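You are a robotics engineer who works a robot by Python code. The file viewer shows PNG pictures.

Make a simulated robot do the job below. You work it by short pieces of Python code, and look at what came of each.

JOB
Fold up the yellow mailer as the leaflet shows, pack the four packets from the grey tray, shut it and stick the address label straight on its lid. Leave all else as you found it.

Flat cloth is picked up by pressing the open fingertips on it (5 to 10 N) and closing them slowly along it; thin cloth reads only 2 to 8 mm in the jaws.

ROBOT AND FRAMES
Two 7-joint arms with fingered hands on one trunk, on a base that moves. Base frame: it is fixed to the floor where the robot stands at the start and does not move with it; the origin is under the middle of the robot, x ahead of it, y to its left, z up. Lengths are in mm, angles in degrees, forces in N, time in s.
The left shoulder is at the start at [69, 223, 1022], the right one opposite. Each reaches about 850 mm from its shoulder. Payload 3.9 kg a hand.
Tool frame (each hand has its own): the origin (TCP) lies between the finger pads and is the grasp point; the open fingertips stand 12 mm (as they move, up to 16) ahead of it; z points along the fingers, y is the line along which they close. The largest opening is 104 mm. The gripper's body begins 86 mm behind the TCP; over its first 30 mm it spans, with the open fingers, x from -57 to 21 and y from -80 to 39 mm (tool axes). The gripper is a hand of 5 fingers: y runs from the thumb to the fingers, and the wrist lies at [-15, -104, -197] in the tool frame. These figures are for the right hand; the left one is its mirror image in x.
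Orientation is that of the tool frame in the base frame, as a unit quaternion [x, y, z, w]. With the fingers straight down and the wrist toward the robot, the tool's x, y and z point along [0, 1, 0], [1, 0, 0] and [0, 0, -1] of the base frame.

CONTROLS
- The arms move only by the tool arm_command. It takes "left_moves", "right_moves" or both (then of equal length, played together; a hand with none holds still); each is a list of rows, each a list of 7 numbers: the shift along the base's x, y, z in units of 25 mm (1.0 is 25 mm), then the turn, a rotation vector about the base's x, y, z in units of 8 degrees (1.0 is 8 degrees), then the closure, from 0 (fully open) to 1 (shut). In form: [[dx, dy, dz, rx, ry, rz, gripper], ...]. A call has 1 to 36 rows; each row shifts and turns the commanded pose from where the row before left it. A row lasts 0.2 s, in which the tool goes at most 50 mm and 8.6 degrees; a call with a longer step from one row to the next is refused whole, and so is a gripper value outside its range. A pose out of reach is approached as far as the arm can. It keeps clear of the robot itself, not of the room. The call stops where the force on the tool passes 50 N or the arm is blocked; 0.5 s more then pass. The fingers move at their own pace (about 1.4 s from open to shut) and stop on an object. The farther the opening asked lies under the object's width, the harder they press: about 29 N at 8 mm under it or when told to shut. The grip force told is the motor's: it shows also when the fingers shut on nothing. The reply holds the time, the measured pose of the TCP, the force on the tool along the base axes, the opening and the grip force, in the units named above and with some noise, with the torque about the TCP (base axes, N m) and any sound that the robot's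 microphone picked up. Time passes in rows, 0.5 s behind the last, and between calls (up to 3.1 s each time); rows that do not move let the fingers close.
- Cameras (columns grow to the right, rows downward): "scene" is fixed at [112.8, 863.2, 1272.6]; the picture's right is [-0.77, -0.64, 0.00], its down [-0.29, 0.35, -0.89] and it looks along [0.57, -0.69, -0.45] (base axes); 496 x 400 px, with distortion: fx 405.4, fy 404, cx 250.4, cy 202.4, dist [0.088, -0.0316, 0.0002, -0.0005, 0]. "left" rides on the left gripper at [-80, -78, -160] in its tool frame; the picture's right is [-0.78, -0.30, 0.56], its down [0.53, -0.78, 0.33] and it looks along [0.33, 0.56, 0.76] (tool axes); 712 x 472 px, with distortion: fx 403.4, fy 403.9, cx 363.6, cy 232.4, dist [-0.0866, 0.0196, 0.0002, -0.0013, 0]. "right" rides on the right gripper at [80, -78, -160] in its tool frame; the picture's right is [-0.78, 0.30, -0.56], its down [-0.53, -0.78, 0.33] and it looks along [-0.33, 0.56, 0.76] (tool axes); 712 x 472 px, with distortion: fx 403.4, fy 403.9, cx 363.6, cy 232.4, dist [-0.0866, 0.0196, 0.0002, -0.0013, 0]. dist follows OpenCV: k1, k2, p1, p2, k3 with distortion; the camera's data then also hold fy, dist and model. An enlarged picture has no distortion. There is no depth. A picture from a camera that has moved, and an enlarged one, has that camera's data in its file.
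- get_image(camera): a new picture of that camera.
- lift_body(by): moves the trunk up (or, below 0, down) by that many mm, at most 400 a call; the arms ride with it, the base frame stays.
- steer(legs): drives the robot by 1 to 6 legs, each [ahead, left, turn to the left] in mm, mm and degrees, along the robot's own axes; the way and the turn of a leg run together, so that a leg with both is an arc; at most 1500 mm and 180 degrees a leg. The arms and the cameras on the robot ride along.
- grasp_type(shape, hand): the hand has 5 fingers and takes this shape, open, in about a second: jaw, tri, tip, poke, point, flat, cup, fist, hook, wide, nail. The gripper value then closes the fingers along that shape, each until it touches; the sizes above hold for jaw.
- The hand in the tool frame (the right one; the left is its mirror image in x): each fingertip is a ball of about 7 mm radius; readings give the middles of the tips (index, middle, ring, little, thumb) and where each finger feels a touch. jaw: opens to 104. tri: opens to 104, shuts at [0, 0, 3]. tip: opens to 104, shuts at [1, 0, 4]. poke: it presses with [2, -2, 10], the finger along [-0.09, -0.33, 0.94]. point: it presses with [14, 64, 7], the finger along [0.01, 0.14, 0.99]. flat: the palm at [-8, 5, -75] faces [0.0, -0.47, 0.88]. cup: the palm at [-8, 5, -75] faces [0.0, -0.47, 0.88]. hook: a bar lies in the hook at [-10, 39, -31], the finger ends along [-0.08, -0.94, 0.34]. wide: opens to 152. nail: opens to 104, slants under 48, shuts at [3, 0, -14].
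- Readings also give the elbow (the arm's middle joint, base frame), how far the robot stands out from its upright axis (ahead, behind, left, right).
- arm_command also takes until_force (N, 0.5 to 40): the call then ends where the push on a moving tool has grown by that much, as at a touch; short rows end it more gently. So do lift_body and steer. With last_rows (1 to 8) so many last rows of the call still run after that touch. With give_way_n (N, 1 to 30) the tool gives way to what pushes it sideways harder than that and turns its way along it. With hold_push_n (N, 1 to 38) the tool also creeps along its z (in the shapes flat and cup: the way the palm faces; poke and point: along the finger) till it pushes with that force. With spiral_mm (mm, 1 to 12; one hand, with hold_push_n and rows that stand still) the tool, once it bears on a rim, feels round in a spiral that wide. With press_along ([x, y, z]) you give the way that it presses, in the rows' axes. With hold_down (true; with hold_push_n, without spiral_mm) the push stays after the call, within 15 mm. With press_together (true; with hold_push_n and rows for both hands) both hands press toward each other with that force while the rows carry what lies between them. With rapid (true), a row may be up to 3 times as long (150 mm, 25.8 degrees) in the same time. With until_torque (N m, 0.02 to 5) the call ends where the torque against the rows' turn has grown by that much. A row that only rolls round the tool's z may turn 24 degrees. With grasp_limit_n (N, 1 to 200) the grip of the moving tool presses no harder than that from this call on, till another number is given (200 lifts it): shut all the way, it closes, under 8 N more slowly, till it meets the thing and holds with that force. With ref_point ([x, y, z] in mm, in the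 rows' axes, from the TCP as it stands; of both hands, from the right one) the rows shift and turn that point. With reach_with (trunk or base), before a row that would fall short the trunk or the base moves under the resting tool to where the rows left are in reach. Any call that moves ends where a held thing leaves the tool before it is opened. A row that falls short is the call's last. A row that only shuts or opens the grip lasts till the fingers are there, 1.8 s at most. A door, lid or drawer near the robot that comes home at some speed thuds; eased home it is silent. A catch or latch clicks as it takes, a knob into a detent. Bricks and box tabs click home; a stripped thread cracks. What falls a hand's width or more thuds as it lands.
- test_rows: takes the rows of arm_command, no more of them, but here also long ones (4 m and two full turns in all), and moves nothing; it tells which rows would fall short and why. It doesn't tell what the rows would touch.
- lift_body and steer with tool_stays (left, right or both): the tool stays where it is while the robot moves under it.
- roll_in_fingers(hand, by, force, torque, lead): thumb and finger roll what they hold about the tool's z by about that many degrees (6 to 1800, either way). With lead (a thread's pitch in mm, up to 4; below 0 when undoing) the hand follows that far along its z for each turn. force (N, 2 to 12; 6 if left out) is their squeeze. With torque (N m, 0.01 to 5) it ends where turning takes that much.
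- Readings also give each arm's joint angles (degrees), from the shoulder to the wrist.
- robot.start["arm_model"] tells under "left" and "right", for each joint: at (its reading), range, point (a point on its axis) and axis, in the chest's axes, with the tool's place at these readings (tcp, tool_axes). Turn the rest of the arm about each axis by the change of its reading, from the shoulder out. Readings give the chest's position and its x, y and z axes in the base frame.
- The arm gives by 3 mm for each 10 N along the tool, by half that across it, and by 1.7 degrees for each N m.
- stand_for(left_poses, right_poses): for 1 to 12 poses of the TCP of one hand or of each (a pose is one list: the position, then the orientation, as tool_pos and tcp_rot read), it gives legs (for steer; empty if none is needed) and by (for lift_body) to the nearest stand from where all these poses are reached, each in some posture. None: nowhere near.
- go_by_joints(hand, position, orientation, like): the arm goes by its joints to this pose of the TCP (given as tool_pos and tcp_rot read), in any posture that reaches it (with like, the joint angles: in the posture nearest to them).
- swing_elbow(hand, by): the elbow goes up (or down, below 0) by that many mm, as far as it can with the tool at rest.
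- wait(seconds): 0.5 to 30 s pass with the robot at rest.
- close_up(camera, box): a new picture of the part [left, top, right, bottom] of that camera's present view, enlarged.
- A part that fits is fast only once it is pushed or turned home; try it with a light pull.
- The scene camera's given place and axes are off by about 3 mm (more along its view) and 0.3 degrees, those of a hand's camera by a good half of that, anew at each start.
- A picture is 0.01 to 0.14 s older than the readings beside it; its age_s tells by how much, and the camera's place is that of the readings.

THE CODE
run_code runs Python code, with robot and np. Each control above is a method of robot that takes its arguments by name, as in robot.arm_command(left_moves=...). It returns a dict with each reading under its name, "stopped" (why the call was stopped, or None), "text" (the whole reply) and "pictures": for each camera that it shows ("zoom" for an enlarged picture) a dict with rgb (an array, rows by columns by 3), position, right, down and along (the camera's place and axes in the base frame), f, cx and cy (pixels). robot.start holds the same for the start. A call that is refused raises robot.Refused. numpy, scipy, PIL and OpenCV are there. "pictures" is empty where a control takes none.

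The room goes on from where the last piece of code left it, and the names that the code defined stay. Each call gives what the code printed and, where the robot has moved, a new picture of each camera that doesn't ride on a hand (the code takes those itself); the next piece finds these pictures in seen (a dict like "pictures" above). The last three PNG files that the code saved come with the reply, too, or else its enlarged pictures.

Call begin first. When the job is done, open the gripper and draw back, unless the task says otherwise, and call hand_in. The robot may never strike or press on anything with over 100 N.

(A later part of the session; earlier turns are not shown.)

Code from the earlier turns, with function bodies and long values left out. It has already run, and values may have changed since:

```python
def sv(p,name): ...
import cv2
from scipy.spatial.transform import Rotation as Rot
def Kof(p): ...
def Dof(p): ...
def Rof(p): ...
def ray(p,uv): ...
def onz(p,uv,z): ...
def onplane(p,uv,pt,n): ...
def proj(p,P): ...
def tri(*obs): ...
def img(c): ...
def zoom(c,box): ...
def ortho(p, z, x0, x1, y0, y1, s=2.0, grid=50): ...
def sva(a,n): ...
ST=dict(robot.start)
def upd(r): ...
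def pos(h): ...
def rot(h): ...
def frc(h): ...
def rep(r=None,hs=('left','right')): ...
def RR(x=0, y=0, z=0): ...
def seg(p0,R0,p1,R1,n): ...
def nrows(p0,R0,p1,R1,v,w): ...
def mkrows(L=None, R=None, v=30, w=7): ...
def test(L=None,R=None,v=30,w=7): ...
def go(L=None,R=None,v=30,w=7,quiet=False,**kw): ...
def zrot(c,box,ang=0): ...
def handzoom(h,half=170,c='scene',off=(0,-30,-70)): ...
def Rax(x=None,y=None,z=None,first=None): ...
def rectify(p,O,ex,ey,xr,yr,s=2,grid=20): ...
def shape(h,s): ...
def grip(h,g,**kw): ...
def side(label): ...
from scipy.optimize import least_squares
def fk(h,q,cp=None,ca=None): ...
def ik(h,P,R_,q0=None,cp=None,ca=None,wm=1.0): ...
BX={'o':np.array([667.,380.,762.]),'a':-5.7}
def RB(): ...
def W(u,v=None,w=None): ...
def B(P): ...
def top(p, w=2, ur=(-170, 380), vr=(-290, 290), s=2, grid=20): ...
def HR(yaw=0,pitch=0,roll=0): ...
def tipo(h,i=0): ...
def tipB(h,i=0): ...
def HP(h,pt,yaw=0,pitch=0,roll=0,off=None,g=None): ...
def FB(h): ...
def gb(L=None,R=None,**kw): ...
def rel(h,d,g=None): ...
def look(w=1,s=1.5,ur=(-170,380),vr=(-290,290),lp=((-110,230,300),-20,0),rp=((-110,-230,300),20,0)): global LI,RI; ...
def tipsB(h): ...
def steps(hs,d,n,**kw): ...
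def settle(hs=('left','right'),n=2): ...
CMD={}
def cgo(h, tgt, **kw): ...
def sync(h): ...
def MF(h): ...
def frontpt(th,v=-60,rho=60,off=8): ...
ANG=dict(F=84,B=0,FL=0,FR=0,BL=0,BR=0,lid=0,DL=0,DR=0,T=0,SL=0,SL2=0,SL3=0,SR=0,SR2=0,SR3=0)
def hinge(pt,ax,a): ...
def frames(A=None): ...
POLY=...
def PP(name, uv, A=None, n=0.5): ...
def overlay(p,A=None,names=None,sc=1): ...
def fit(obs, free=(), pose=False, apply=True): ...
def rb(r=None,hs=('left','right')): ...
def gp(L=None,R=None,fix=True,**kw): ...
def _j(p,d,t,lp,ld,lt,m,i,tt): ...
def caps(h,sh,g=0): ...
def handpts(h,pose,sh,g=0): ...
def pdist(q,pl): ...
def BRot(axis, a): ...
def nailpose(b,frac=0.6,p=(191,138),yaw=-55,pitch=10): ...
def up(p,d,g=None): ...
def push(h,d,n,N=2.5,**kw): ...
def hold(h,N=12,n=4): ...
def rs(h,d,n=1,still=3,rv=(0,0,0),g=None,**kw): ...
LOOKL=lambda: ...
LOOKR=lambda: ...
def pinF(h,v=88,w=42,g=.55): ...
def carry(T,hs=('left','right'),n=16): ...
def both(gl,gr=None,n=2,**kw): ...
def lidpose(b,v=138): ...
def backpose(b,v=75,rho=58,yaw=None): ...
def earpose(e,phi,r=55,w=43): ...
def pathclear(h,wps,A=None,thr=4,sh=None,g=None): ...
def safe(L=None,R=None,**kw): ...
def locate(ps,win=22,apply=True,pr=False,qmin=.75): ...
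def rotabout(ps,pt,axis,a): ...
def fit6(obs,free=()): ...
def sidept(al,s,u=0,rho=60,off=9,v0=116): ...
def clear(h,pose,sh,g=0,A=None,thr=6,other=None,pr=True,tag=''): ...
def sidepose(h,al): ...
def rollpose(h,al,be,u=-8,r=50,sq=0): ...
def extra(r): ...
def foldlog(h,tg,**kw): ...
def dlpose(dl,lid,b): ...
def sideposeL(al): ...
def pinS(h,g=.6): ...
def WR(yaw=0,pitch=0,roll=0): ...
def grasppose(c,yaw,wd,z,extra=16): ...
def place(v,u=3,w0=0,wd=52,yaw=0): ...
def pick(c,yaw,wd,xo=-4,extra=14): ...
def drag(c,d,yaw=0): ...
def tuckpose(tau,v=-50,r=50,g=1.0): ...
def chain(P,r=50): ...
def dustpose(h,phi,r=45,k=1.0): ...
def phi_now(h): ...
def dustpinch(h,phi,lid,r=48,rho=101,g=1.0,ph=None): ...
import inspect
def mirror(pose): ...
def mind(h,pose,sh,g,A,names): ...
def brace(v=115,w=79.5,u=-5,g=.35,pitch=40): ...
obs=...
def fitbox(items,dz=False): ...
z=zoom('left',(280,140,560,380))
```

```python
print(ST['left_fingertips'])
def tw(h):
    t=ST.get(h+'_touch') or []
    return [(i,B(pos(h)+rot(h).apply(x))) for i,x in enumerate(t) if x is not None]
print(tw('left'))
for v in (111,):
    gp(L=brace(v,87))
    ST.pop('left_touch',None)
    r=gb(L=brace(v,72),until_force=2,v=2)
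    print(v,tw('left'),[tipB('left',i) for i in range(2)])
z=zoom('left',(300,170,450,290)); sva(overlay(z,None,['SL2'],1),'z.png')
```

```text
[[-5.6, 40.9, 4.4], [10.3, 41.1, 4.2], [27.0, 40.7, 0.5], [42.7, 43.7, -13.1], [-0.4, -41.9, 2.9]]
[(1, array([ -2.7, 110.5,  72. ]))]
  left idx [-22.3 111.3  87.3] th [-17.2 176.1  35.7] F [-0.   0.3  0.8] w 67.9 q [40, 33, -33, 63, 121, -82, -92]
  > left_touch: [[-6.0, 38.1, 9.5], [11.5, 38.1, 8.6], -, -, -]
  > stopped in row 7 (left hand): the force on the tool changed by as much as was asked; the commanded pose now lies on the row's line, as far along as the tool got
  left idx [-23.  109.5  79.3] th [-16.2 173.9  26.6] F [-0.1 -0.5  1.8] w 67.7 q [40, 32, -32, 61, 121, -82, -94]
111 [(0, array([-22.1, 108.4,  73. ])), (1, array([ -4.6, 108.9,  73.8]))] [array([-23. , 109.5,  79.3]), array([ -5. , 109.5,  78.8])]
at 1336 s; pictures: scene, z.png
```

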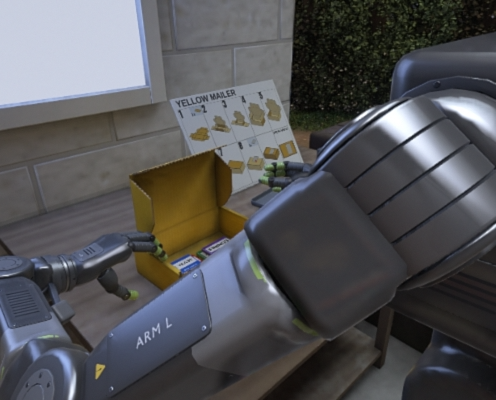

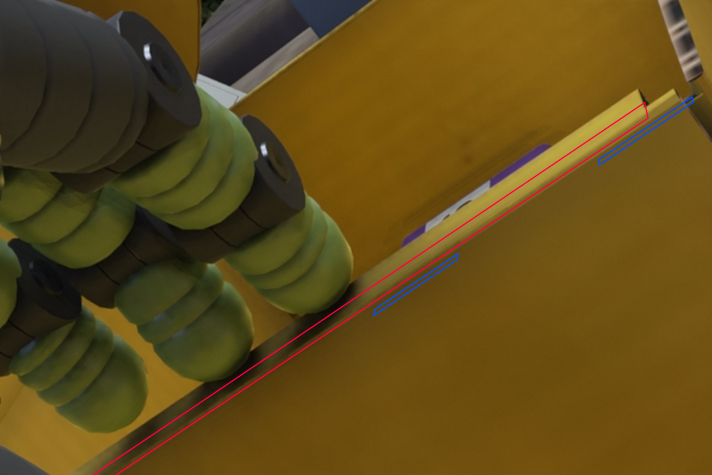

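```python
BX['o']=W((0,-5.3,0))
r=rs('left',(0,-.5,0),still=1)
hold('left',16,6)
print(tw('left'),[tipB('left',i) for i in range(3)],ST['left_fingertips'])
z=zoom('left',(300,170,450,290)); sva(overlay(z,None,['SL2'],1),'z.png')
pl=img('left'); sva(overlay(pl,None,['SL','SL2','F','SR3','SR2','DL','DR','T','lid'],1),'l.png')
```

```text
l idx [-21.9 116.   78.9] th [-16.  179.3  27. ] F [-0.5  0.7  2. ] o [-0.4 -0.2 -0.7] [[-6.0, 37.3, 9.4], [11.4, 36.5, 9.1], None, None, None]  []
  > left_still pressing with: 16
  > left_touch: [[-5.3, 40.8, 6.5], [11.5, 40.7, 8.3], -, -, -]
  left idx [-21.4 114.1  75.6] th [-15.1 178.   19.8] F [-0.   0.3 14.2] w 69.8 q [40, 31, -32, 58, 121, -83, -96]
[(0, array([-20.8, 113.5,  71.5])), (1, array([ -4. , 112.3,  70.3]))] [array([-21.4, 114.1,  75.6]), array([ -4.2, 112.8,  74.3]), array([ 11.5, 117.4,  76.3])] [[-5.9, 43.0, 3.0], [11.3, 43.0, 5.0], [27.0, 40.7, 0.5], [42.7, 43.7, -13.1], [-0.4, -41.9, 2.9]]
at 1338 s; pictures: scene, z.png, l.png
```

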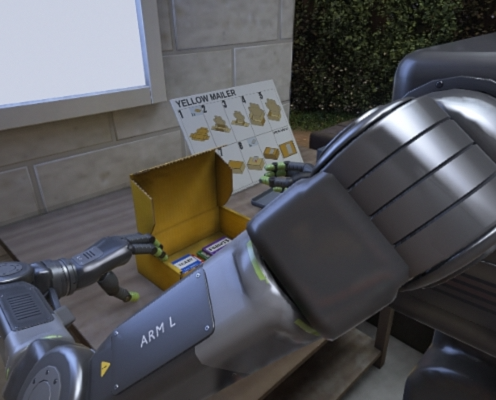

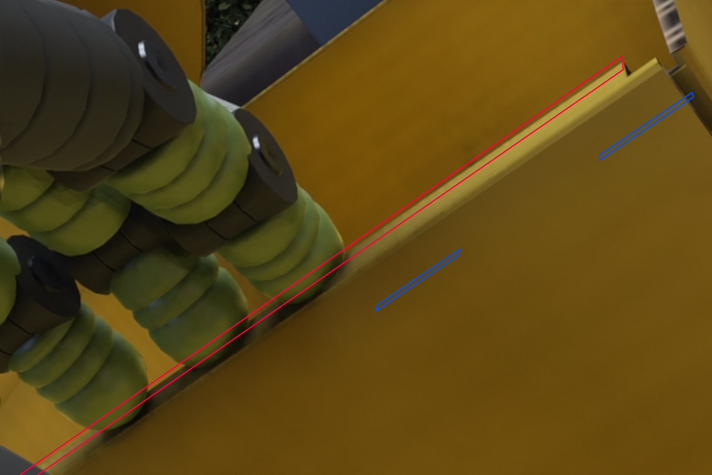

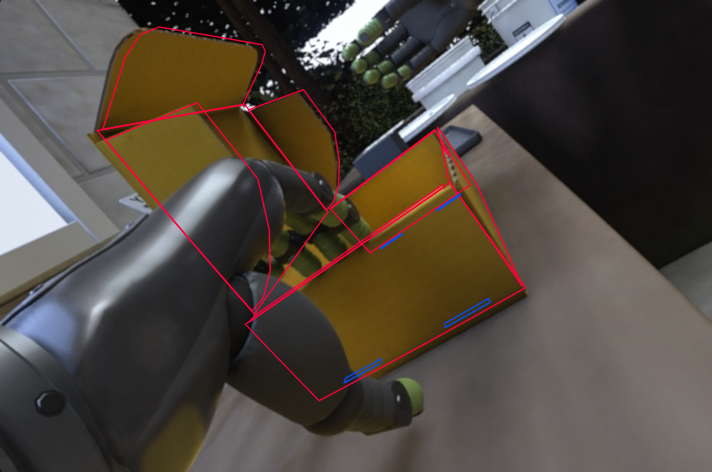

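```python
ANG.update(B=90,lid=0,T=68,F=88,DL=90,DR=91)
VL=0
def lidpose(th,a,pitch,g=0,n=8.3,tau=None):
    # th: opening angle of lid above horizontal; middle+index tips on lid's outer face, a from the tuck crease
    A={'lid':180-ANG['B']-th}
    if tau is not None: A['T']=tau
    pt=PP('lid',(289-a,VL),A,.5-n)
    return HP('right',pt,0,pitch,0,off=(-2.5,59-52*g,3.5),g=g),A
oth=('left',(pos('left'),rot('left')),'jaw',.35)
for th,a,pitch in ((90,18,0),(90,18,10),(90,12,20),(75,18,10),(75,18,20),(60,20,20),(45,28,25),(35,35,28),(25,40,30)):
    p,A=lidpose(th,a,pitch)
    q,e,mg=ik('right',p[0],p[1],[39,25,-41,120,33,-80,29])
    print(th,a,pitch,B(p[0]),q.round(),round(e,1),round(mg),mind('right',p,'jaw',0,A,['lid']),mind('right',p,'jaw',0,A,['T']))
    clear('right',p,'jaw',0,A,thr=3,other=oth)
```

```text
90 18 0 [ 23.3   2.5 201. ] [  70.   12.  -62.   95.   32. -100.   64.] 0.0 15 (-1.3, 'lid', 'mid2') (-0.8, 'T', 'lit2')
 right jaw | lid:mid2 -1o, T:lit2 -0o
90 18 10 [ 23.6   2.5 190.7] [ 62.  11. -60. 102.  16. -99.  62.] 0.0 16 (-3.9, 'lid', 'lit2') (-4.0, 'T', 'lit2')
 right jaw | lid:lit2 -3o, T:lit2 -3o
90 12 20 [ 25.7   2.5 186.6] [ 48.   7. -52. 107.  -6. -95.  52.] 0.0 20 (-2.5, 'lid', 'ring2') (-2.0, 'T', 'ring2')
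 right jaw | lid:ring2 -2o, T:ring2 -1i
75 18 10 [ -9.4   2.5 188.5] [  62.   13.  -63.  109.   17. -103.   66.] 0.0 12 (-1.3, 'lid', 'mid2') (1.0, 'T', 'lit2')
 right jaw | lid:mid2 -1o, T:lit2 2o
75 18 20 [ -7.4   2.5 178.4] [ 38.   2. -47. 113. -15. -97.  44.] 0.0 18 (-2.4, 'lid', 'lit2') (-2.5, 'T', 'lit2')
 right jaw | lid:lit2 -2o, T:lit2 -2o
60 20 20 [-37.7   2.5 166.1] [ 31.  -1. -46. 117. -22. -97.  40.] 0.0 18 (-1.3, 'lid', 'mid2') (2.1, 'T', 'lit2')
 right jaw | lid:mid2 -1o, T:lit2 3o
45 28 25 [-57.5   2.5 137.5] [ 30.   8. -57. 120. -25. -94.  52.] 0.0 21 (-1.4, 'lid', 'mid2') (4.7, 'T', 'lit2')
 right jaw | lid:mid2 -1o
35 35 28 [-64.7   2.5 116. ] [ 28.  10. -61. 119. -30. -90.  58.] 0.0 25 (-1.4, 'lid', 'mid2') (7.5, 'T', 'lit1')
 right jaw | lid:mid2 -1o
25 40 30 [-70.    2.5  96.2] [ 26.  12. -64. 118. -34. -87.  61.] 0.0 26 (-1.4, 'lid', 'mid2') (8.9, 'T', 'th1')
 right jaw | lid:mid2 -1o
at 1338 s; pictures: none, as the robot has not moved
```

```python
p90,A=lidpose(90,27,3,n=18)
S1=up(p90,(0,-190,0),0)
print(B(p90[0])); clear('right',p90,'jaw',0,A,thr=14,other=oth)
mid=(W((-30,-190,195)),Rot.from_rotvec((S1[1]*rot('right').inv()).as_rotvec()*.5)*rot('right'),.3)
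print(pathclear('right',[mid,S1,p90])); test(R=[mid,S1,p90,lidpose(75,25,10)[0],lidpose(60,25,18)[0],lidpose(45,28,25)[0],lidpose(25,40,30)[0]])
```

```text
[ 32.9   2.5 188.9]
 right jaw | lid:lit1 2o, T:lit1 2o
  CLEAR? right (2, 9, 13, ['lid:lit1 2o', 'T:lit1 2o'])
  CLEAR? right (2, 10, 13, ['lid:lit1 2o', 'T:lit1 2o'])
  CLEAR? right (2, 11, 13, ['lid:lit1 2o', 'T:lit1 2o'])
  CLEAR? right (2, 12, 13, ['lid:lit1 2o', 'T:lit1 2o'])
  CLEAR? right (2, 13, 13, ['lid:lit1 2o', 'T:lit1 2o'])
False
every row is in reach
right fingertips at the last pose, as now bent (base frame): [[602.0, 382.0, 869.0], [600.0, 365.0, 869.0], [599.0, 348.0, 871.0], [593.0, 334.0, 883.0], [557.0, 380.0, 843.0]]
at 1338 s; pictures: scene
```

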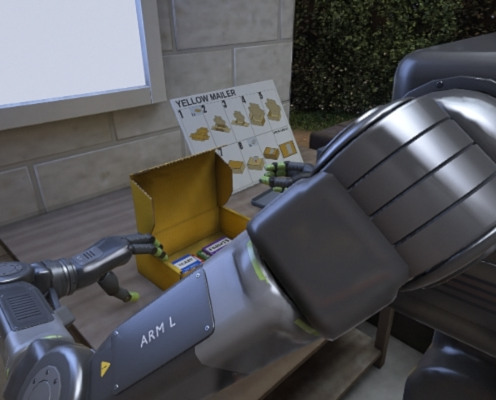

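```python
p90,A=lidpose(90,25,2,n=27)
S1=up(p90,(0,-190,0),0)
clear('right',p90,'jaw',0,A,thr=20,other=oth)
safe(R=[mid,S1])
pr=img('right'); sva(overlay(pr,None,['SL','SL2','F','SR3','SR2','DL','DR','T','lid'],1),'r.png')
pl=img('left'); sva(overlay(pl,None,['SL','SL2','F','SR3','SR2','DL','DR','T','lid'],1),'l.png')
```

```text
right jaw | lid:lit1 11o, T:th0 1i
  > left_still pressing with: 16
  > left_touch: [[-6.2, 37.3, 6.9], [12.5, 38.1, 7.6], -, -, -]
  right idx [ 100.1 -181.7  192. ] th [ -17.1 -188.1  189. ] F [-0.2  0.7 -0.3] w 95.9 q [62, 39, -50, 107, 39, -90, 50]
at 1345 s; pictures: scene, r.png, l.png
```

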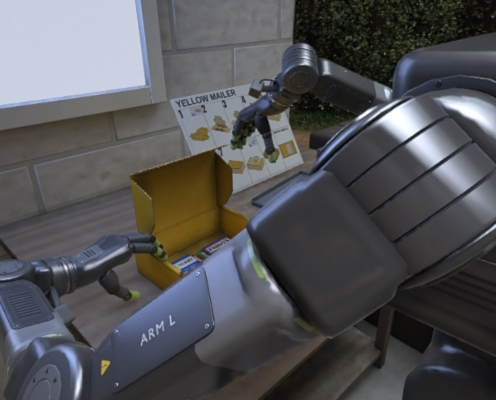

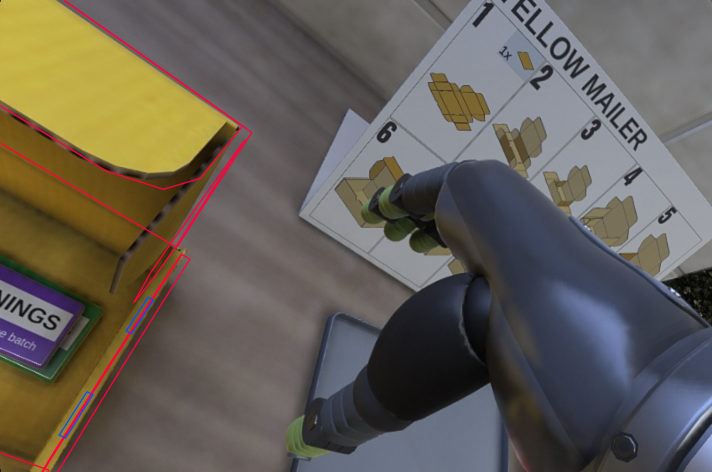

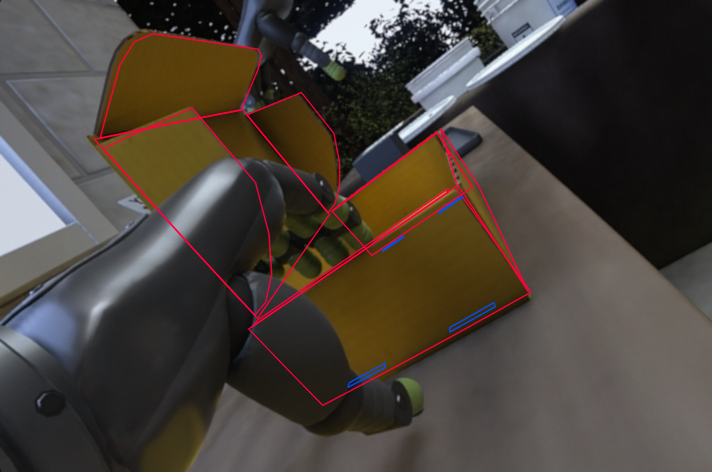

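```python
for a,pitch,n in ((22,2,22),(20,0,20),(20,4,22),(16,2,20)):
    p90,A=lidpose(90,a,pitch,n=n); clear('right',p90,'jaw',0,A,thr=20,other=oth,tag=(a,pitch,n))
p90,A=lidpose(90,20,2,n=21)
gp(R=up(p90,(0,-175,0),0))
r=gb(R=p90,until_force=2)
pr=img('right'); sva(overlay(pr,None,['SL','SL2','F','SR3','SR2','DL','DR','T','lid'],1),'r.png')
pl=img('left'); sva(overlay(pl,None,['SL','SL2','F','SR3','SR2','DL','DR','T','lid'],1),'l.png')
```

```text
(22, 2, 22) right jaw | lid:lit2 9o, T:th0 7i
(20, 0, 20) right jaw | lid:lit2 9o, T:th0 9o
(20, 4, 22) right jaw | lid:lit2 9o, T:th0 8i
(16, 2, 20) right jaw | lid:lit2 10o, T:lit2 10o
  > left_still pressing with: 16
  > left_touch: [[-6.4, 38.3, 7.2], [10.9, 37.9, 8.5], -, -, -]
  right idx [  95.  -166.1  195.7] th [ -22.2 -172.4  192.7] F [-0.6  0.3  0.4] w 95.9 q [63, 37, -52, 108, 39, -92, 52]
  > left_still pressing with: 16
  > left_touch: [[-6.3, 37.6, 6.9], [11.3, 38.0, 7.1], -, -, -]
  right idx [ 93.8   9.2 196.2] th [-23.3   2.8 192.5] F [-0.6  0.6  0.5] w 95.9 q [69, 11, -61, 95, 28, -99, 62]
at 1360 s; pictures: scene, r.png, l.png
```

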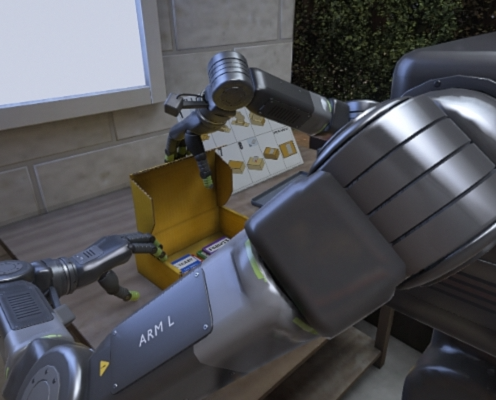

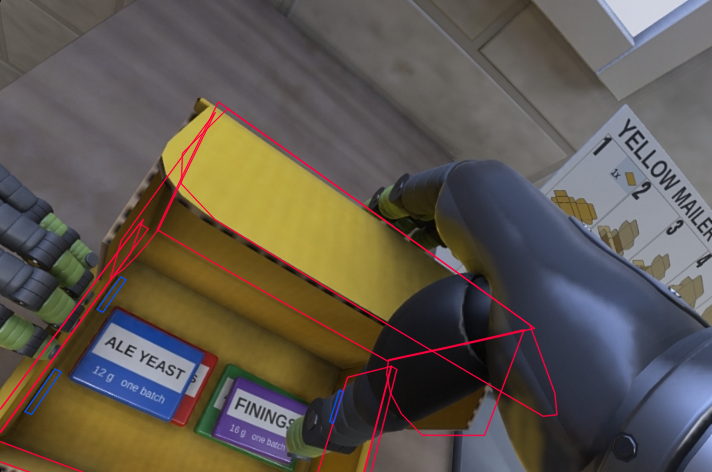

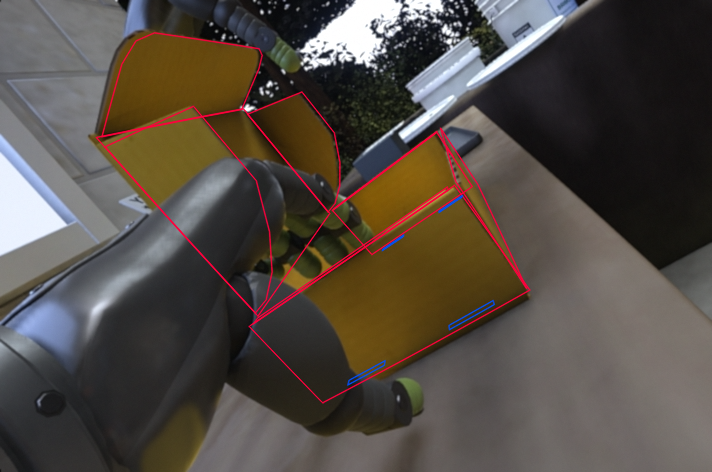

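```python
BX['o']=W((0,5.3,0))
z=zoom('right',(0,180,240,460)); sva(z['rgb'],'z0.png'); sva(overlay(z,None,['SL','SL2','SL3','F','DL','lid'],1),'z.png'); print(B(z['position']))
print(tw('left'),[tipB('left',i) for i in range(3)])
```

```text
[-48.2  77.7 352.7]
[(0, array([-22.3, 110.3,  71.4])), (1, array([ -4.7, 109.7,  71.6]))] [array([-21.6, 109.9,  76. ]), array([ -5. , 109.9,  75.7]), array([ 11. , 112. ,  78.5])]
at 1362 s; pictures: z0.png, z.png
```

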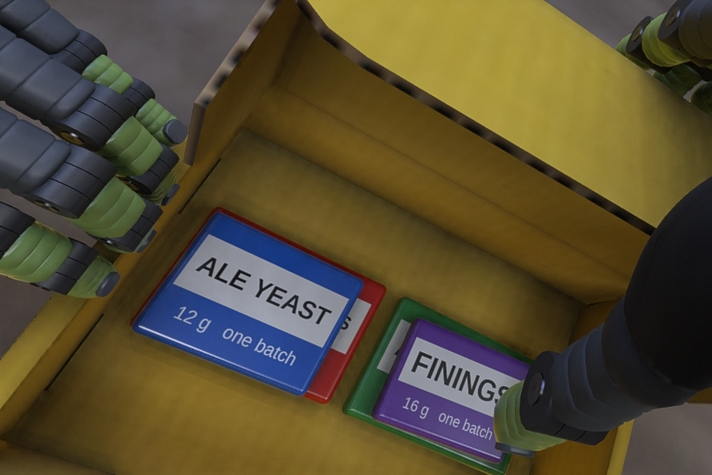

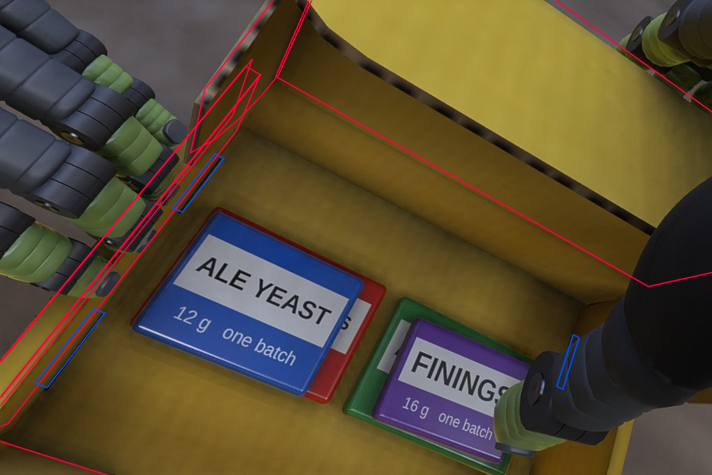

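```python
z=zoom('right',(0,270,130,420)); o=z['rgb'].copy()
for i in range(4):
    c=W(tipB('left',i)); uv=proj(z,np.array([c]))[0]; rr=7*z['f']/((c-z['position'])@z['along'])
    cv2.circle(o,tuple(uv.astype(int)),int(rr),(255,0,0),1,cv2.LINE_AA)
sva(o,'z.png'); 
o=top(z,72.8,(-90,60),(85,135),6,5); sva(o,'t.png')
```

```text
at 1364 s; pictures: z.png, t.png
```

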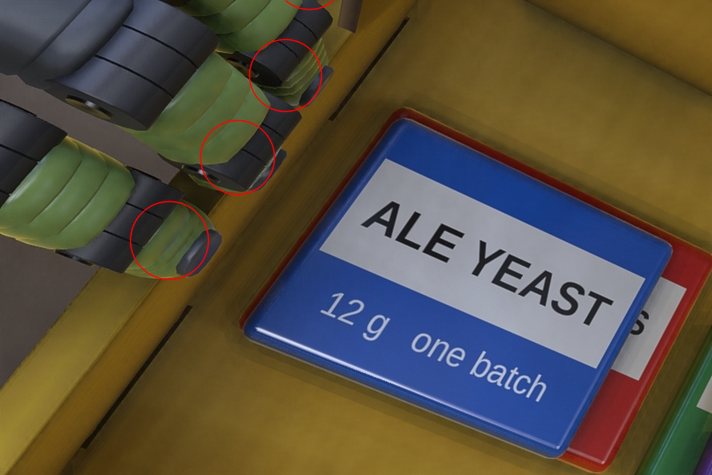

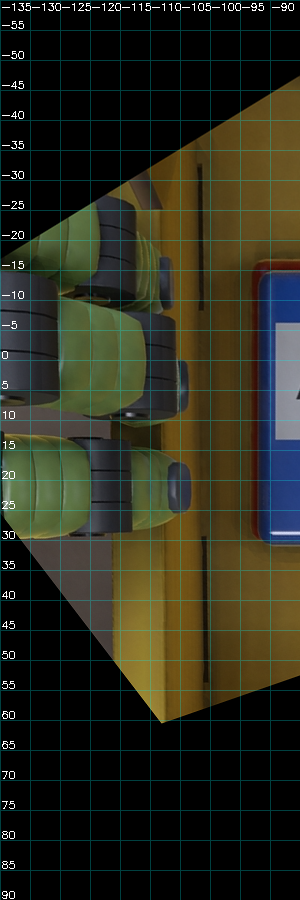

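```python
gb(L=rel('left',(0,0,10)))
gp(L=brace(114.8,87))
ST.pop('left_touch',None)
r=gb(L=brace(114.8,72),until_force=2,v=2)
print(tw('left'),[tipB('left',i) for i in range(3)])
hold('left',15,6)
print(tw('left'),[tipB('left',i) for i in range(3)])
z=zoom('right',(0,200,200,470)); o=top(z,72.8,(-90,60),(85,135),6,5); sva(o,'t.png'); sva(z['rgb'],'z.png')
```

```text
> left_touch: [[-5.5, 33.6, 7.6], [10.9, 33.2, 7.5], -, -, -]
  left idx [-20.8 112.1  77.2] th [-15.2 172.4  26. ] F [-1.5 -0.   6.4] w 63.5 q [39, 32, -32, 60, 121, -82, -94]
  left idx [-22.8 115.   87.3] th [-17.  178.8  35.5] F [-0.8 -0.4 -0.3] w 67.7 q [39, 33, -31, 63, 120, -82, -92]
  > left_touch: [-, [12.5, 39.2, 10.9], -, -, -]
  > stopped in row 7 (left hand): the force on the tool changed by as much as was asked; the commanded pose now lies on the row's line, as far along as the tool got
  left idx [-23.  115.5  79.3] th [-17.2 179.7  26.5] F [-0.2  0.6  1.5] w 67.9 q [39, 32, -31, 61, 120, -83, -93]
[(1, array([ -4.5, 112.4,  72.6]))] [array([-23. , 115.5,  79.3]), array([ -6.3, 115.7,  79.1]), array([ 10. , 118. ,  81.5])]
  > left_still pressing with: 15
  > left_touch: [[-6.5, 39.9, 8.7], [9.1, 43.5, 12.9], -, -, -]
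  left idx [-22.1 115.7  76.7] th [-15.7 178.6  22.4] F [-2.9  2.7 16.5] w 69.5 q [39, 31, -31, 59, 121, -84, -96]
[(0, array([-22.6, 113.5,  72.1])), (1, array([ -7. , 107.9,  71.6]))] [array([-22.1, 115.7,  76.7]), array([ -5.4, 113.3,  78.3]), array([ 10.8, 118.2,  79.2])]
at 1376 s; pictures: scene, t.png, z.png
```

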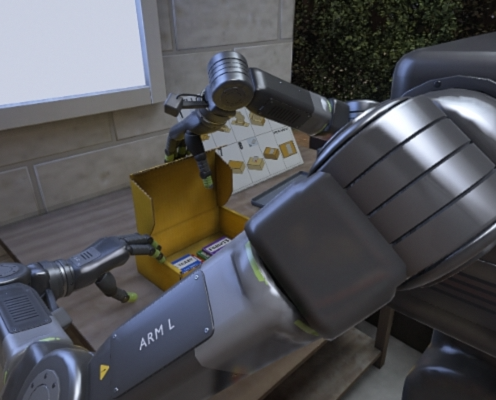

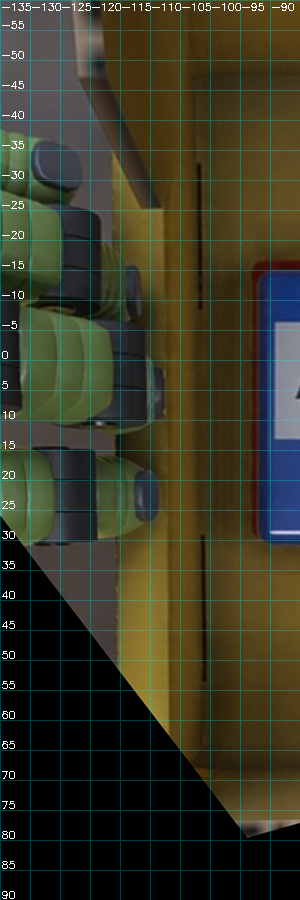

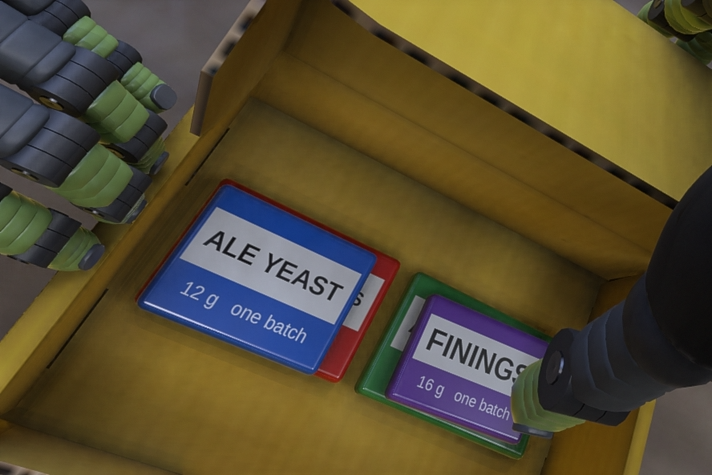

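```python
sync('right')
for th,a,pitch in ((88,22,3),(80,22,6),(70,23,12),(60,25,18)):
    r=foldlog('right',lidpose(th,a,pitch)[0],v=5,w=4)
    if r['stopped']: break
A=lidpose(60,25,18)[1]; NM=['SL','SL2','F','SR3','SR2','DL','DR','T','lid']
pr=img('right'); sva(overlay(pr,A,NM,1),'r.png'); pl=img('left'); sva(overlay(pl,A,NM,1),'l.png')
```

```text
[ 79.    8.5 195.7] th [-39.2   2.5 189.2] F [-0.1  0.2  0.2] o [-2.3 -0.6 15.5] t [0] w 95.6 gf 0.1 []
[ 54.3   8.1 191.1] th [-55.6   1.9 182.4] F [1.  0.1 0.6] o [-1.2 -0.4 15.4] t [0] w 95.8 gf 0.1 []
[ 35.4   6.1 185.9] th [-73.    1.8 164.2] F [1.3 0.1 0.6] o [-1.6  0.  16.1] t [0] w 95.1 gf 0.1 []
[ 13.4   8.3 175.1] th [-91.    3.7 144.2] F [ 1.8 -0.1  1. ] o [-1.8 -0.6 15.5] t [0] w 95.8 gf 0.1 []
at 1391 s; pictures: scene, r.png, l.png
```

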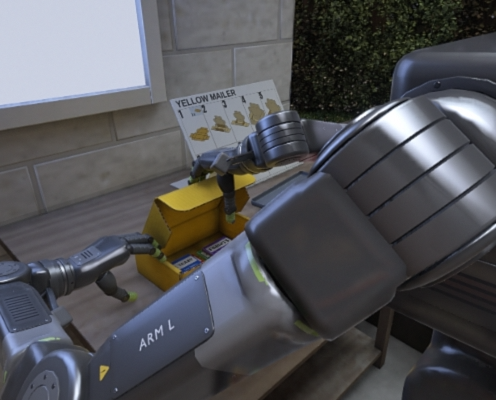

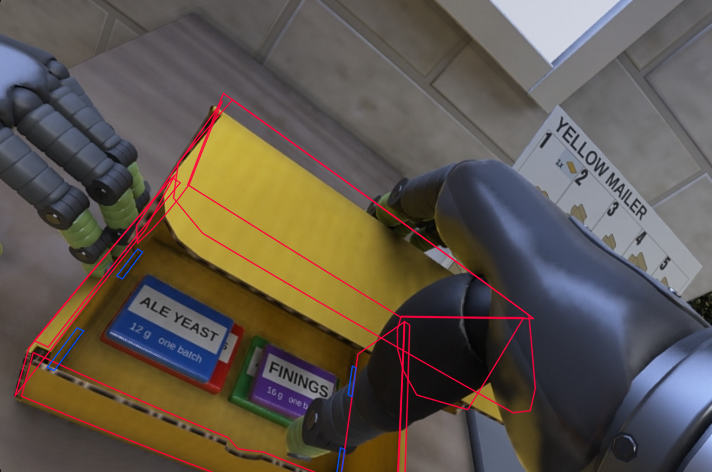

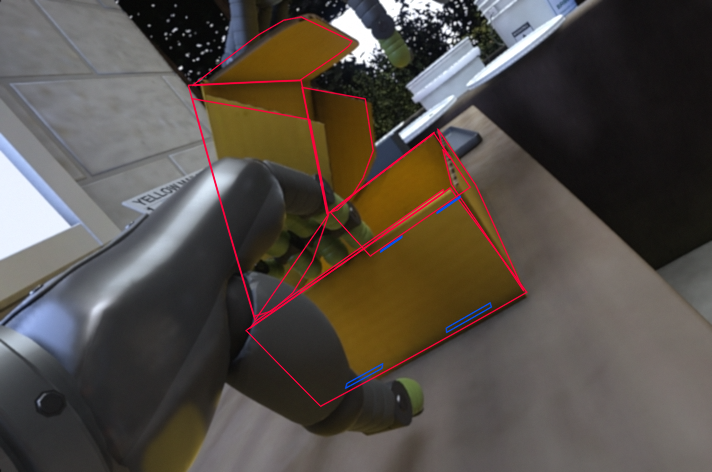

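```python
for th,a,pitch in ((52,28,22),(44,32,25),(36,36,27)):
    r=foldlog('right',lidpose(th,a,pitch)[0],v=4,w=4)
    if r['stopped']: break
A=lidpose(36,25,18)[1]
pr=img('right'); sva(overlay(pr,A,NM,1),'r.png'); pl=img('left'); sva(overlay(pl,A,NM,1),'l.png')
z=zoom('left',(240,30,520,260)); sva(z['rgb'],'z.png')
```

```text
[  3.7   8.4 165.9] th [-100.1    3.   126.1] F [1.  0.1 1.8] o [-0.6 -0.3 14.5] t [0] w 95.9 gf 0.3 []
[ -6.7   8.3 151.7] th [-107.9    2.6  107.7] F [ 0.2 -0.1  2. ] o [-1.  -0.4 14.7] t [0] w 95.2 gf 0.1 []
[-17.4   6.6 135.9] th [-114.4    1.2   90.3] F [0.6 0.6 2. ] o [-1.  -0.6 14.5] t [0] w 95.8 gf 0.1 []
at 1403 s; pictures: scene, r.png, l.png, z.png
```

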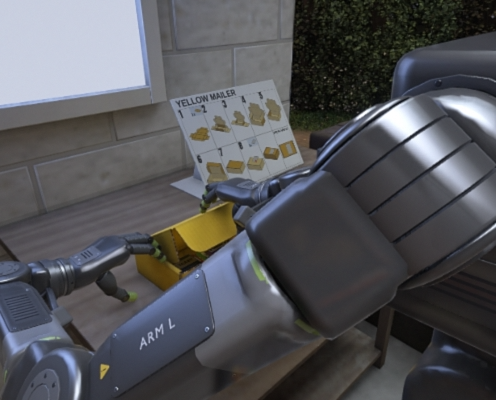

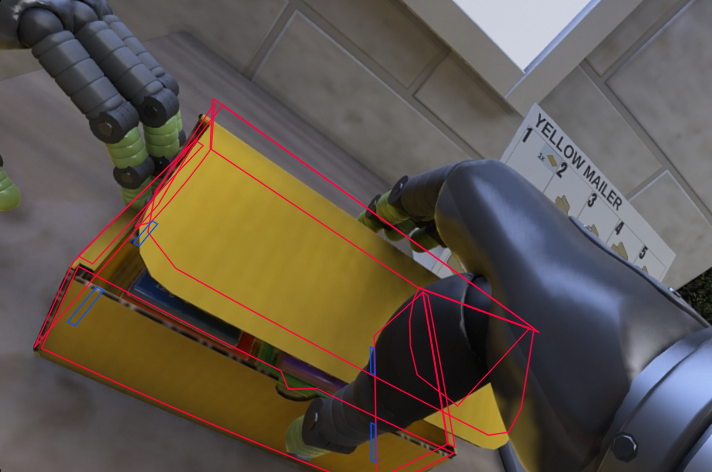

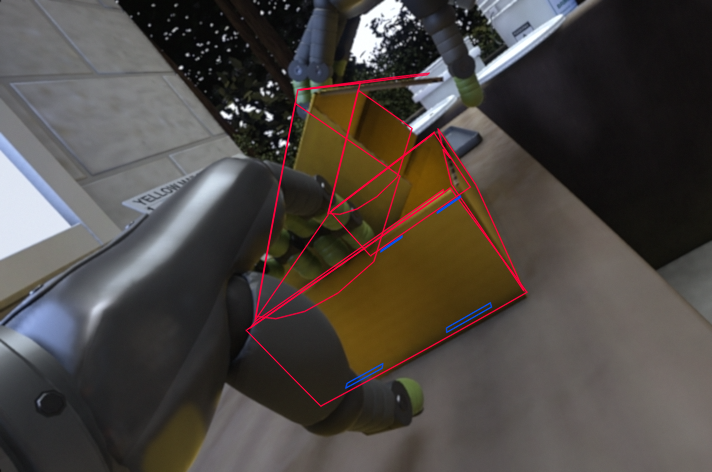

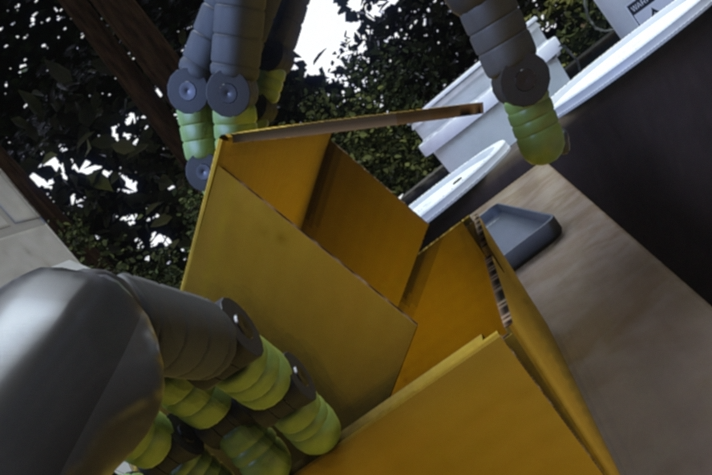

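```python
def onv(p,uv,v):
    o=p['position']; d=ray(p,*uv) if len(inspect.signature(ray).parameters)>2 else ray(p,uv)
    d=np.array(d).reshape(-1)[-3:]; ob=RB().inv().apply(o-BX['o']); db=RB().inv().apply(d); t=(v-ob[1])/db[1]; return (ob+t*db).round(1)
print('Q',onv(z,(222,137),100),'tip',onv(z,(480,108),80),'Ftop L',onv(z,(506,324),113),'Ftop R',onv(z,(476,216),-113),'Q R',onv(z,(331,137),-100), 'DL corner',onv(z,(417,323),104))
print(PP('T',(289,100),A),PP('T',(355,80),A),PP('F',(-145.5,113),A))
```

```text
Q [-47.9 100.  149.3] tip [-102.3   80.   113.6] Ftop L [-77.7 113.   70. ] Ftop R [ -76.6 -113.    67.2] Q R [ -44.4 -100.   142.3] DL corner [-58.8 104.   81.6]
[-42.9 100.  155.9] [-98.9  80.  121. ] [-76.5 113.   72. ]
at 1403 s; pictures: none, as the robot has not moved
```

```python
ANG.update(T=66,B=90,F=88,lid=58)
def twop(th,tau,a=36,r=47,v=35,gap=0,pitch=None):
    A={'lid':90-th,'T':tau}
    f=PP('lid',(289-a,v),A,.5-8.3); t=PP('T',(289+r,v),A,.5-8.3-gap)
    d=f-t; L=np.hypot(d[0],d[2]); p_=np.degrees(np.arctan2(d[2],d[0]))+np.degrees(np.arcsin(1.5/L)) if pitch is None else pitch
    g=float(np.clip((119-L)/104,0,1)) if pitch is None else 0.
    return HP('right',f,0,p_,0,off=(-2.5,59-52*g,3.8),g=g),A,p_
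oth=('left',(pos('left'),rot('left')),'jaw',.35)
seq=[twop(32,66,pitch=27,v=10),twop(32,66,pitch=14,v=22),twop(32,66,pitch=0),twop(32,66,gap=6),twop(32,66),twop(31,78),twop(30,90,r=45),twop(29,101,r=43),twop(22,99,r=42)]
for p,A,pt in seq:
    print(B(p[0]),round(pt,1),round(p[2],2),mind('right',p,'jaw',p[2],A,['lid']),mind('right',p,'jaw',p[2],A,['T']),mind('right',p,'jaw',p[2],A,['F'])); clear('right',p,'jaw',p[2],A,thr=-5,other=oth)
test(R=[s[0] for s in seq])
```

```text
[-67.9  12.5 112.1] 27 0.0 (-1.2, 'lid', 'mid2') (10.1, 'T', 'th1') (35.6, 'F', 'th2')
 right jaw | 
[-71.8  24.5 124.9] 14 0.0 (-1.1, 'lid', 'mid2') (16.0, 'T', 'th2') (54.7, 'F', 'th2')
 right jaw | 
[-72.6  37.5 139.3] 0 0.0 (-0.9, 'lid', 'mid2') (25.8, 'T', 'lit2') (76.5, 'F', 'th2')
 right jaw | 
[-54.2  37.5 137.4] 2.7 0.36 (-0.8, 'lid', 'mid2') (4.5, 'T', 'th2') (54.7, 'F', 'th2')
 right jaw | 
[-52.7  37.5 134.9] 6.4 0.39 (-0.8, 'lid', 'mid2') (-1.5, 'T', 'th2') (49.0, 'F', 'th2')
 right jaw | 
[-51.6  37.5 128.4] 14.4 0.42 (-0.7, 'lid', 'mid2') (-1.5, 'T', 'th2') (36.9, 'F', 'th2')
 right jaw | 
[-49.   37.5 123.5] 21.5 0.48 (-0.7, 'lid', 'mid2') (-1.7, 'T', 'th2') (27.6, 'F', 'th2')
 right jaw | 
[-46.2  37.5 119.7] 27.8 0.54 (-0.5, 'lid', 'mid2') (-1.7, 'T', 'th2') (22.1, 'F', 'th2')
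 right jaw | 
[-51.7  37.5 105.5] 33.0 0.53 (-0.6, 'lid', 'mid2') (-1.7, 'T', 'th2') (5.2, 'F', 'th2')
 right jaw | 
every row is in reach
right fingertips at the last pose, as now bent (base frame): [[644.0, 421.0, 889.0], [651.0, 404.0, 895.0], [648.0, 387.0, 899.0], [634.0, 373.0, 913.0], [552.0, 423.0, 833.0]]
at 1405 s; pictures: scene
```

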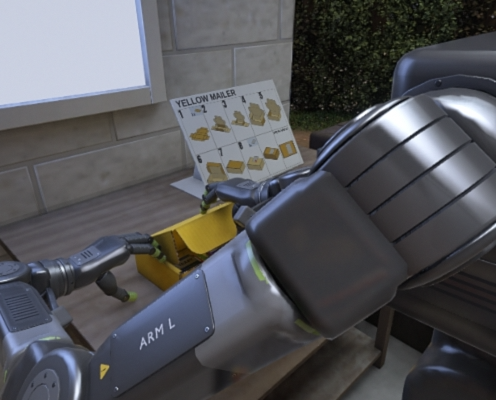

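```python
hold('left',18,4)
def fl(pose,h='right',v=4,w=4):
    CMD[h]=(pos(h),rot(h)); r=foldlog(h,pose,v=v,w=w); print('   err',RB().inv().apply(pos(h)-pose[0]).round(1)); return r
for p,A,pt in seq[:4]:
    r=fl(p)
    if r['stopped']: break
z=zoom('left',(240,30,520,260)); sva(overlay(z,A,['T','F','DL','lid']),'z.png')
pr=img('right'); sva(overlay(pr,A,NM,1),'r.png')
```

```text
> left_still pressing with: 18
  > left_touch: [[-6.6, 39.2, 9.0], [8.5, 41.9, 12.2], -, -, -]
  left idx [-21.6 113.1  75.9] th [-15.1 176.2  22. ] F [-1.2  0.1 17.8] w 68.1 q [39, 31, -31, 58, 121, -84, -96]
[-18.8  18.9 132.1] th [-119.3   12.5   82.6] F [ 1.1 -0.3  1.2] o [-1.4 -0.1 18.1] t [0] w 95.0 gf 0.1 []
   err [ 0.2  0.4 -0.5]
[-19.5  29.9 133.2] th [-127.    24.2  109. ] F [ 0.2 -0.   1. ] o [-1.4 -0.4 18.1] t [0] w 95.0 gf 0.2 []
   err [ 1.8 -0.3  0.2]
[-24.5  43.7 135.7] th [-133.7   37.   138. ] F [ 0.8 -0.2  0.8] o [-1.5 -0.9 18.5] t [0] w 95.5 gf 0.1 []
   err [-1.9 -0.4  1. ]
[-10.6  44.  134.4] th [-92.1  38.8 130.5] F [0.2 0.  0.6] o [-0.8 -0.9 18.5] t [0] w 79.0 gf 5.1 []
   err [ 1.3  1.8 -0.6]
at 1420 s; pictures: scene, z.png, r.png
```

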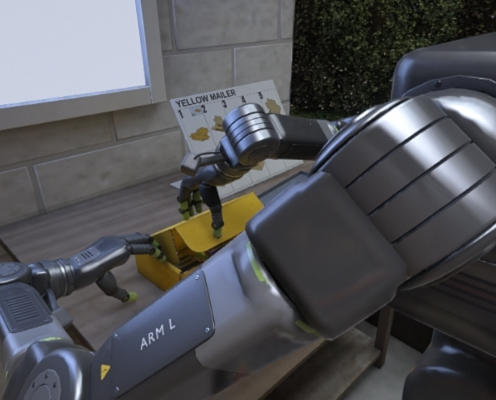

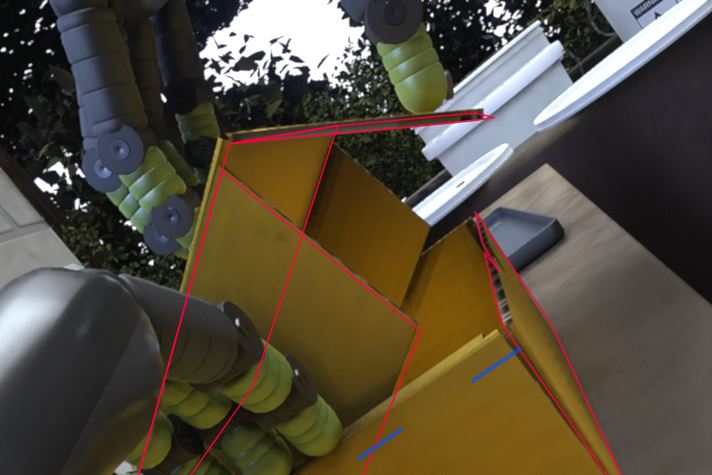

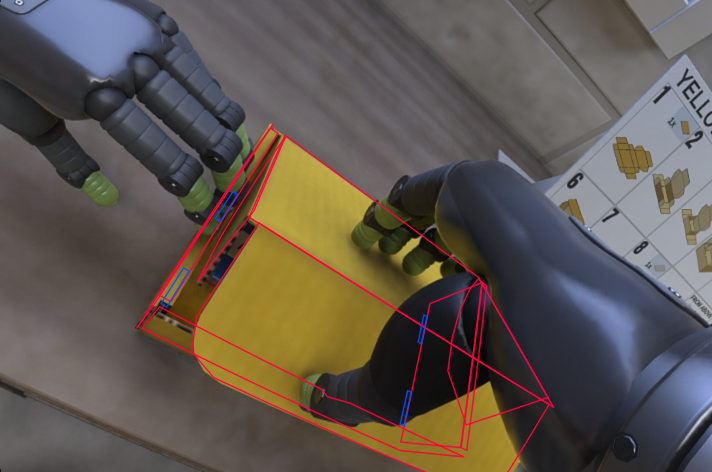

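```python
for p,A,pt in [twop(31.5,72),twop(31,81,r=46),twop(30,90,r=45)]:
    r=fl(p,v=3,w=3); print('   want',(B(p[0]+p[1].apply([6,59-52*p[2],3.8]))),B(p[0]+p[1].apply([0,-60+52*p[2],2.5])),round(p[2],2))
    if r['stopped']: break
z=zoom('left',(240,30,520,260)); sva(overlay(z,A,['T','F','DL','lid']),'z.png')
pr=img('right'); sva(overlay(pr,A,NM,1),'r.png')
```

```text
[-21.6  43.3 133.3] th [-84.2  38.4 122.8] F [-0.4  0.1  1.2] o [-1.  -0.8 18.3] t [0, 4] w 53.2 gf 2.5 []
   err [-2.   0.4 -0.6]
   want [-14.2  43.5 134.8] [-90.3  37.5 122.1] 0.4
[-14.5  43.2 134.9] th [-83.   37.6 117.9] F [-1.5  0.6  1.4] o [-0.8 -1.1 18.5] t [4] w 55.5 gf 0.1 []
   err [ 0.8 -0.5  0.8]
   want [-14.7  43.5 134. ] [-85.7  37.5 115.3] 0.44
[-16.8  43.9 131.1] th [-82.1  38.1 107.7] F [-2.2  0.9  1.5] o [-0.4 -1.2 17.9] t [4] w 56.1 gf 0.1 []
   err [-1.3  0.4 -0.1]
   want [-15.8  43.5 132.4] [-80.8  37.5 108.2] 0.48
at 1424 s; pictures: scene, z.png, r.png
```

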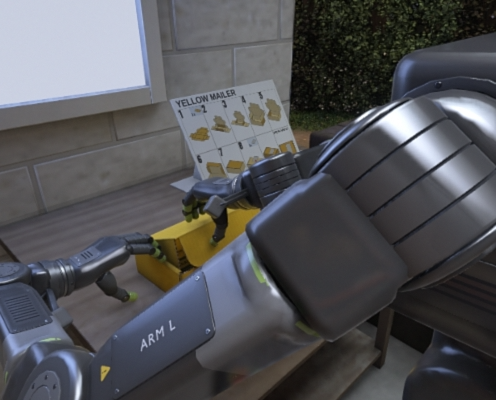

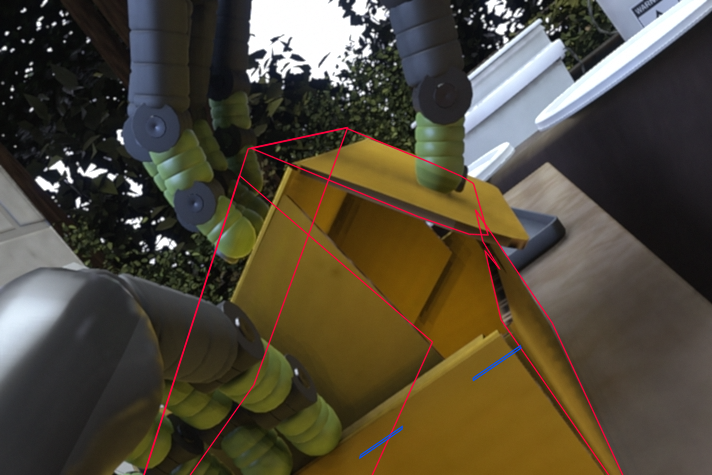

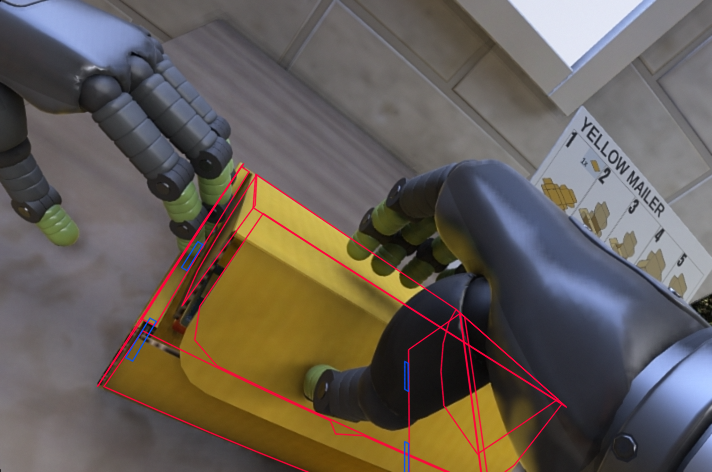

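```python
def meas(z,qpx,tpx):
    Q=onv(z,qpx,100); T=onv(z,tpx,80); q=Q[[0,2]]; t=T[[0,2]]; th=np.degrees(np.arctan2(q[1]-71,74-q[0])); d=t-q; L=np.linalg.norm(d); di=np.degrees(np.arctan2(-d[1],d[0]))
    tb=tipB('right',4)[[0,2]]; e=d/L; nrm=np.array([e[1],-e[0]])
    print('Q',q,'tip',t,'L',round(L,1),'HQ',round(np.hypot(q[1]-71,74-q[0]),1),'th',round(th,1),'tau',round(180+th-di,1),'thumb r',round((tb-q)@e,1),'n',round((tb-q)@nrm,1))
meas(z,(291,166),(525,243)); print(tw('right'))
```

```text
Q [-56.2 133.3] tip [-90.6  77.8] L 65.3 HQ 144.3 th 25.6 tau 83.8 thumb r 35.4 n 8.5
[(4, array([-77.4,  37.7, 104.1]))]
at 1424 s; pictures: none, as the robot has not moved
```

```python
r=rs('right',(6,0,0.5),n=3)
z=zoom('left',(320,80,490,210)); sva(z['rgb'],'z.png')
```

```text
r idx [-10.7  43.1 132.5] th [-75.6  37.2 109. ] F [-3.4  0.2  1.6] o [-0.  -1.  17.9] [None, None, None, None, [0.6, -31.0, 7.5]]  ['left_still pressing with: 18']
at 1426 s; pictures: scene, z.png
```

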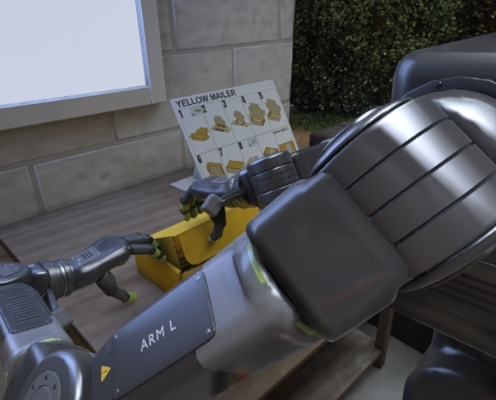

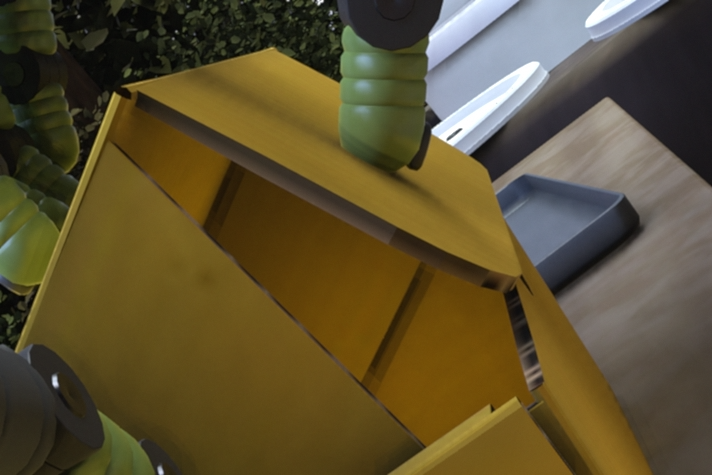

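```python
meas(z,(128,95),(513,284)); print('Ftop',onv(z,(536,386),113))
r=rs('right',(4,0,0),n=2)
z=zoom('left',(320,80,490,210)); sva(z['rgb'],'z.png')
```

```text
Q [-54.7 136.3] tip [-80.5  77.4] L 64.3 HQ 144.3 th 26.9 tau 93.2 thumb r 33.4 n 8.2
Ftop [-77.1 113.   70. ]
r idx [ -7.6  43.3 132.2] th [-72.5  37.5 108.7] F [-4.1  0.6  1.6] o [ 0.3 -0.5 17.1] [None, None, None, None, [0.1, -31.1, 7.5]]  ['left_still pressing with: 18']
at 1427 s; pictures: scene, z.png
```

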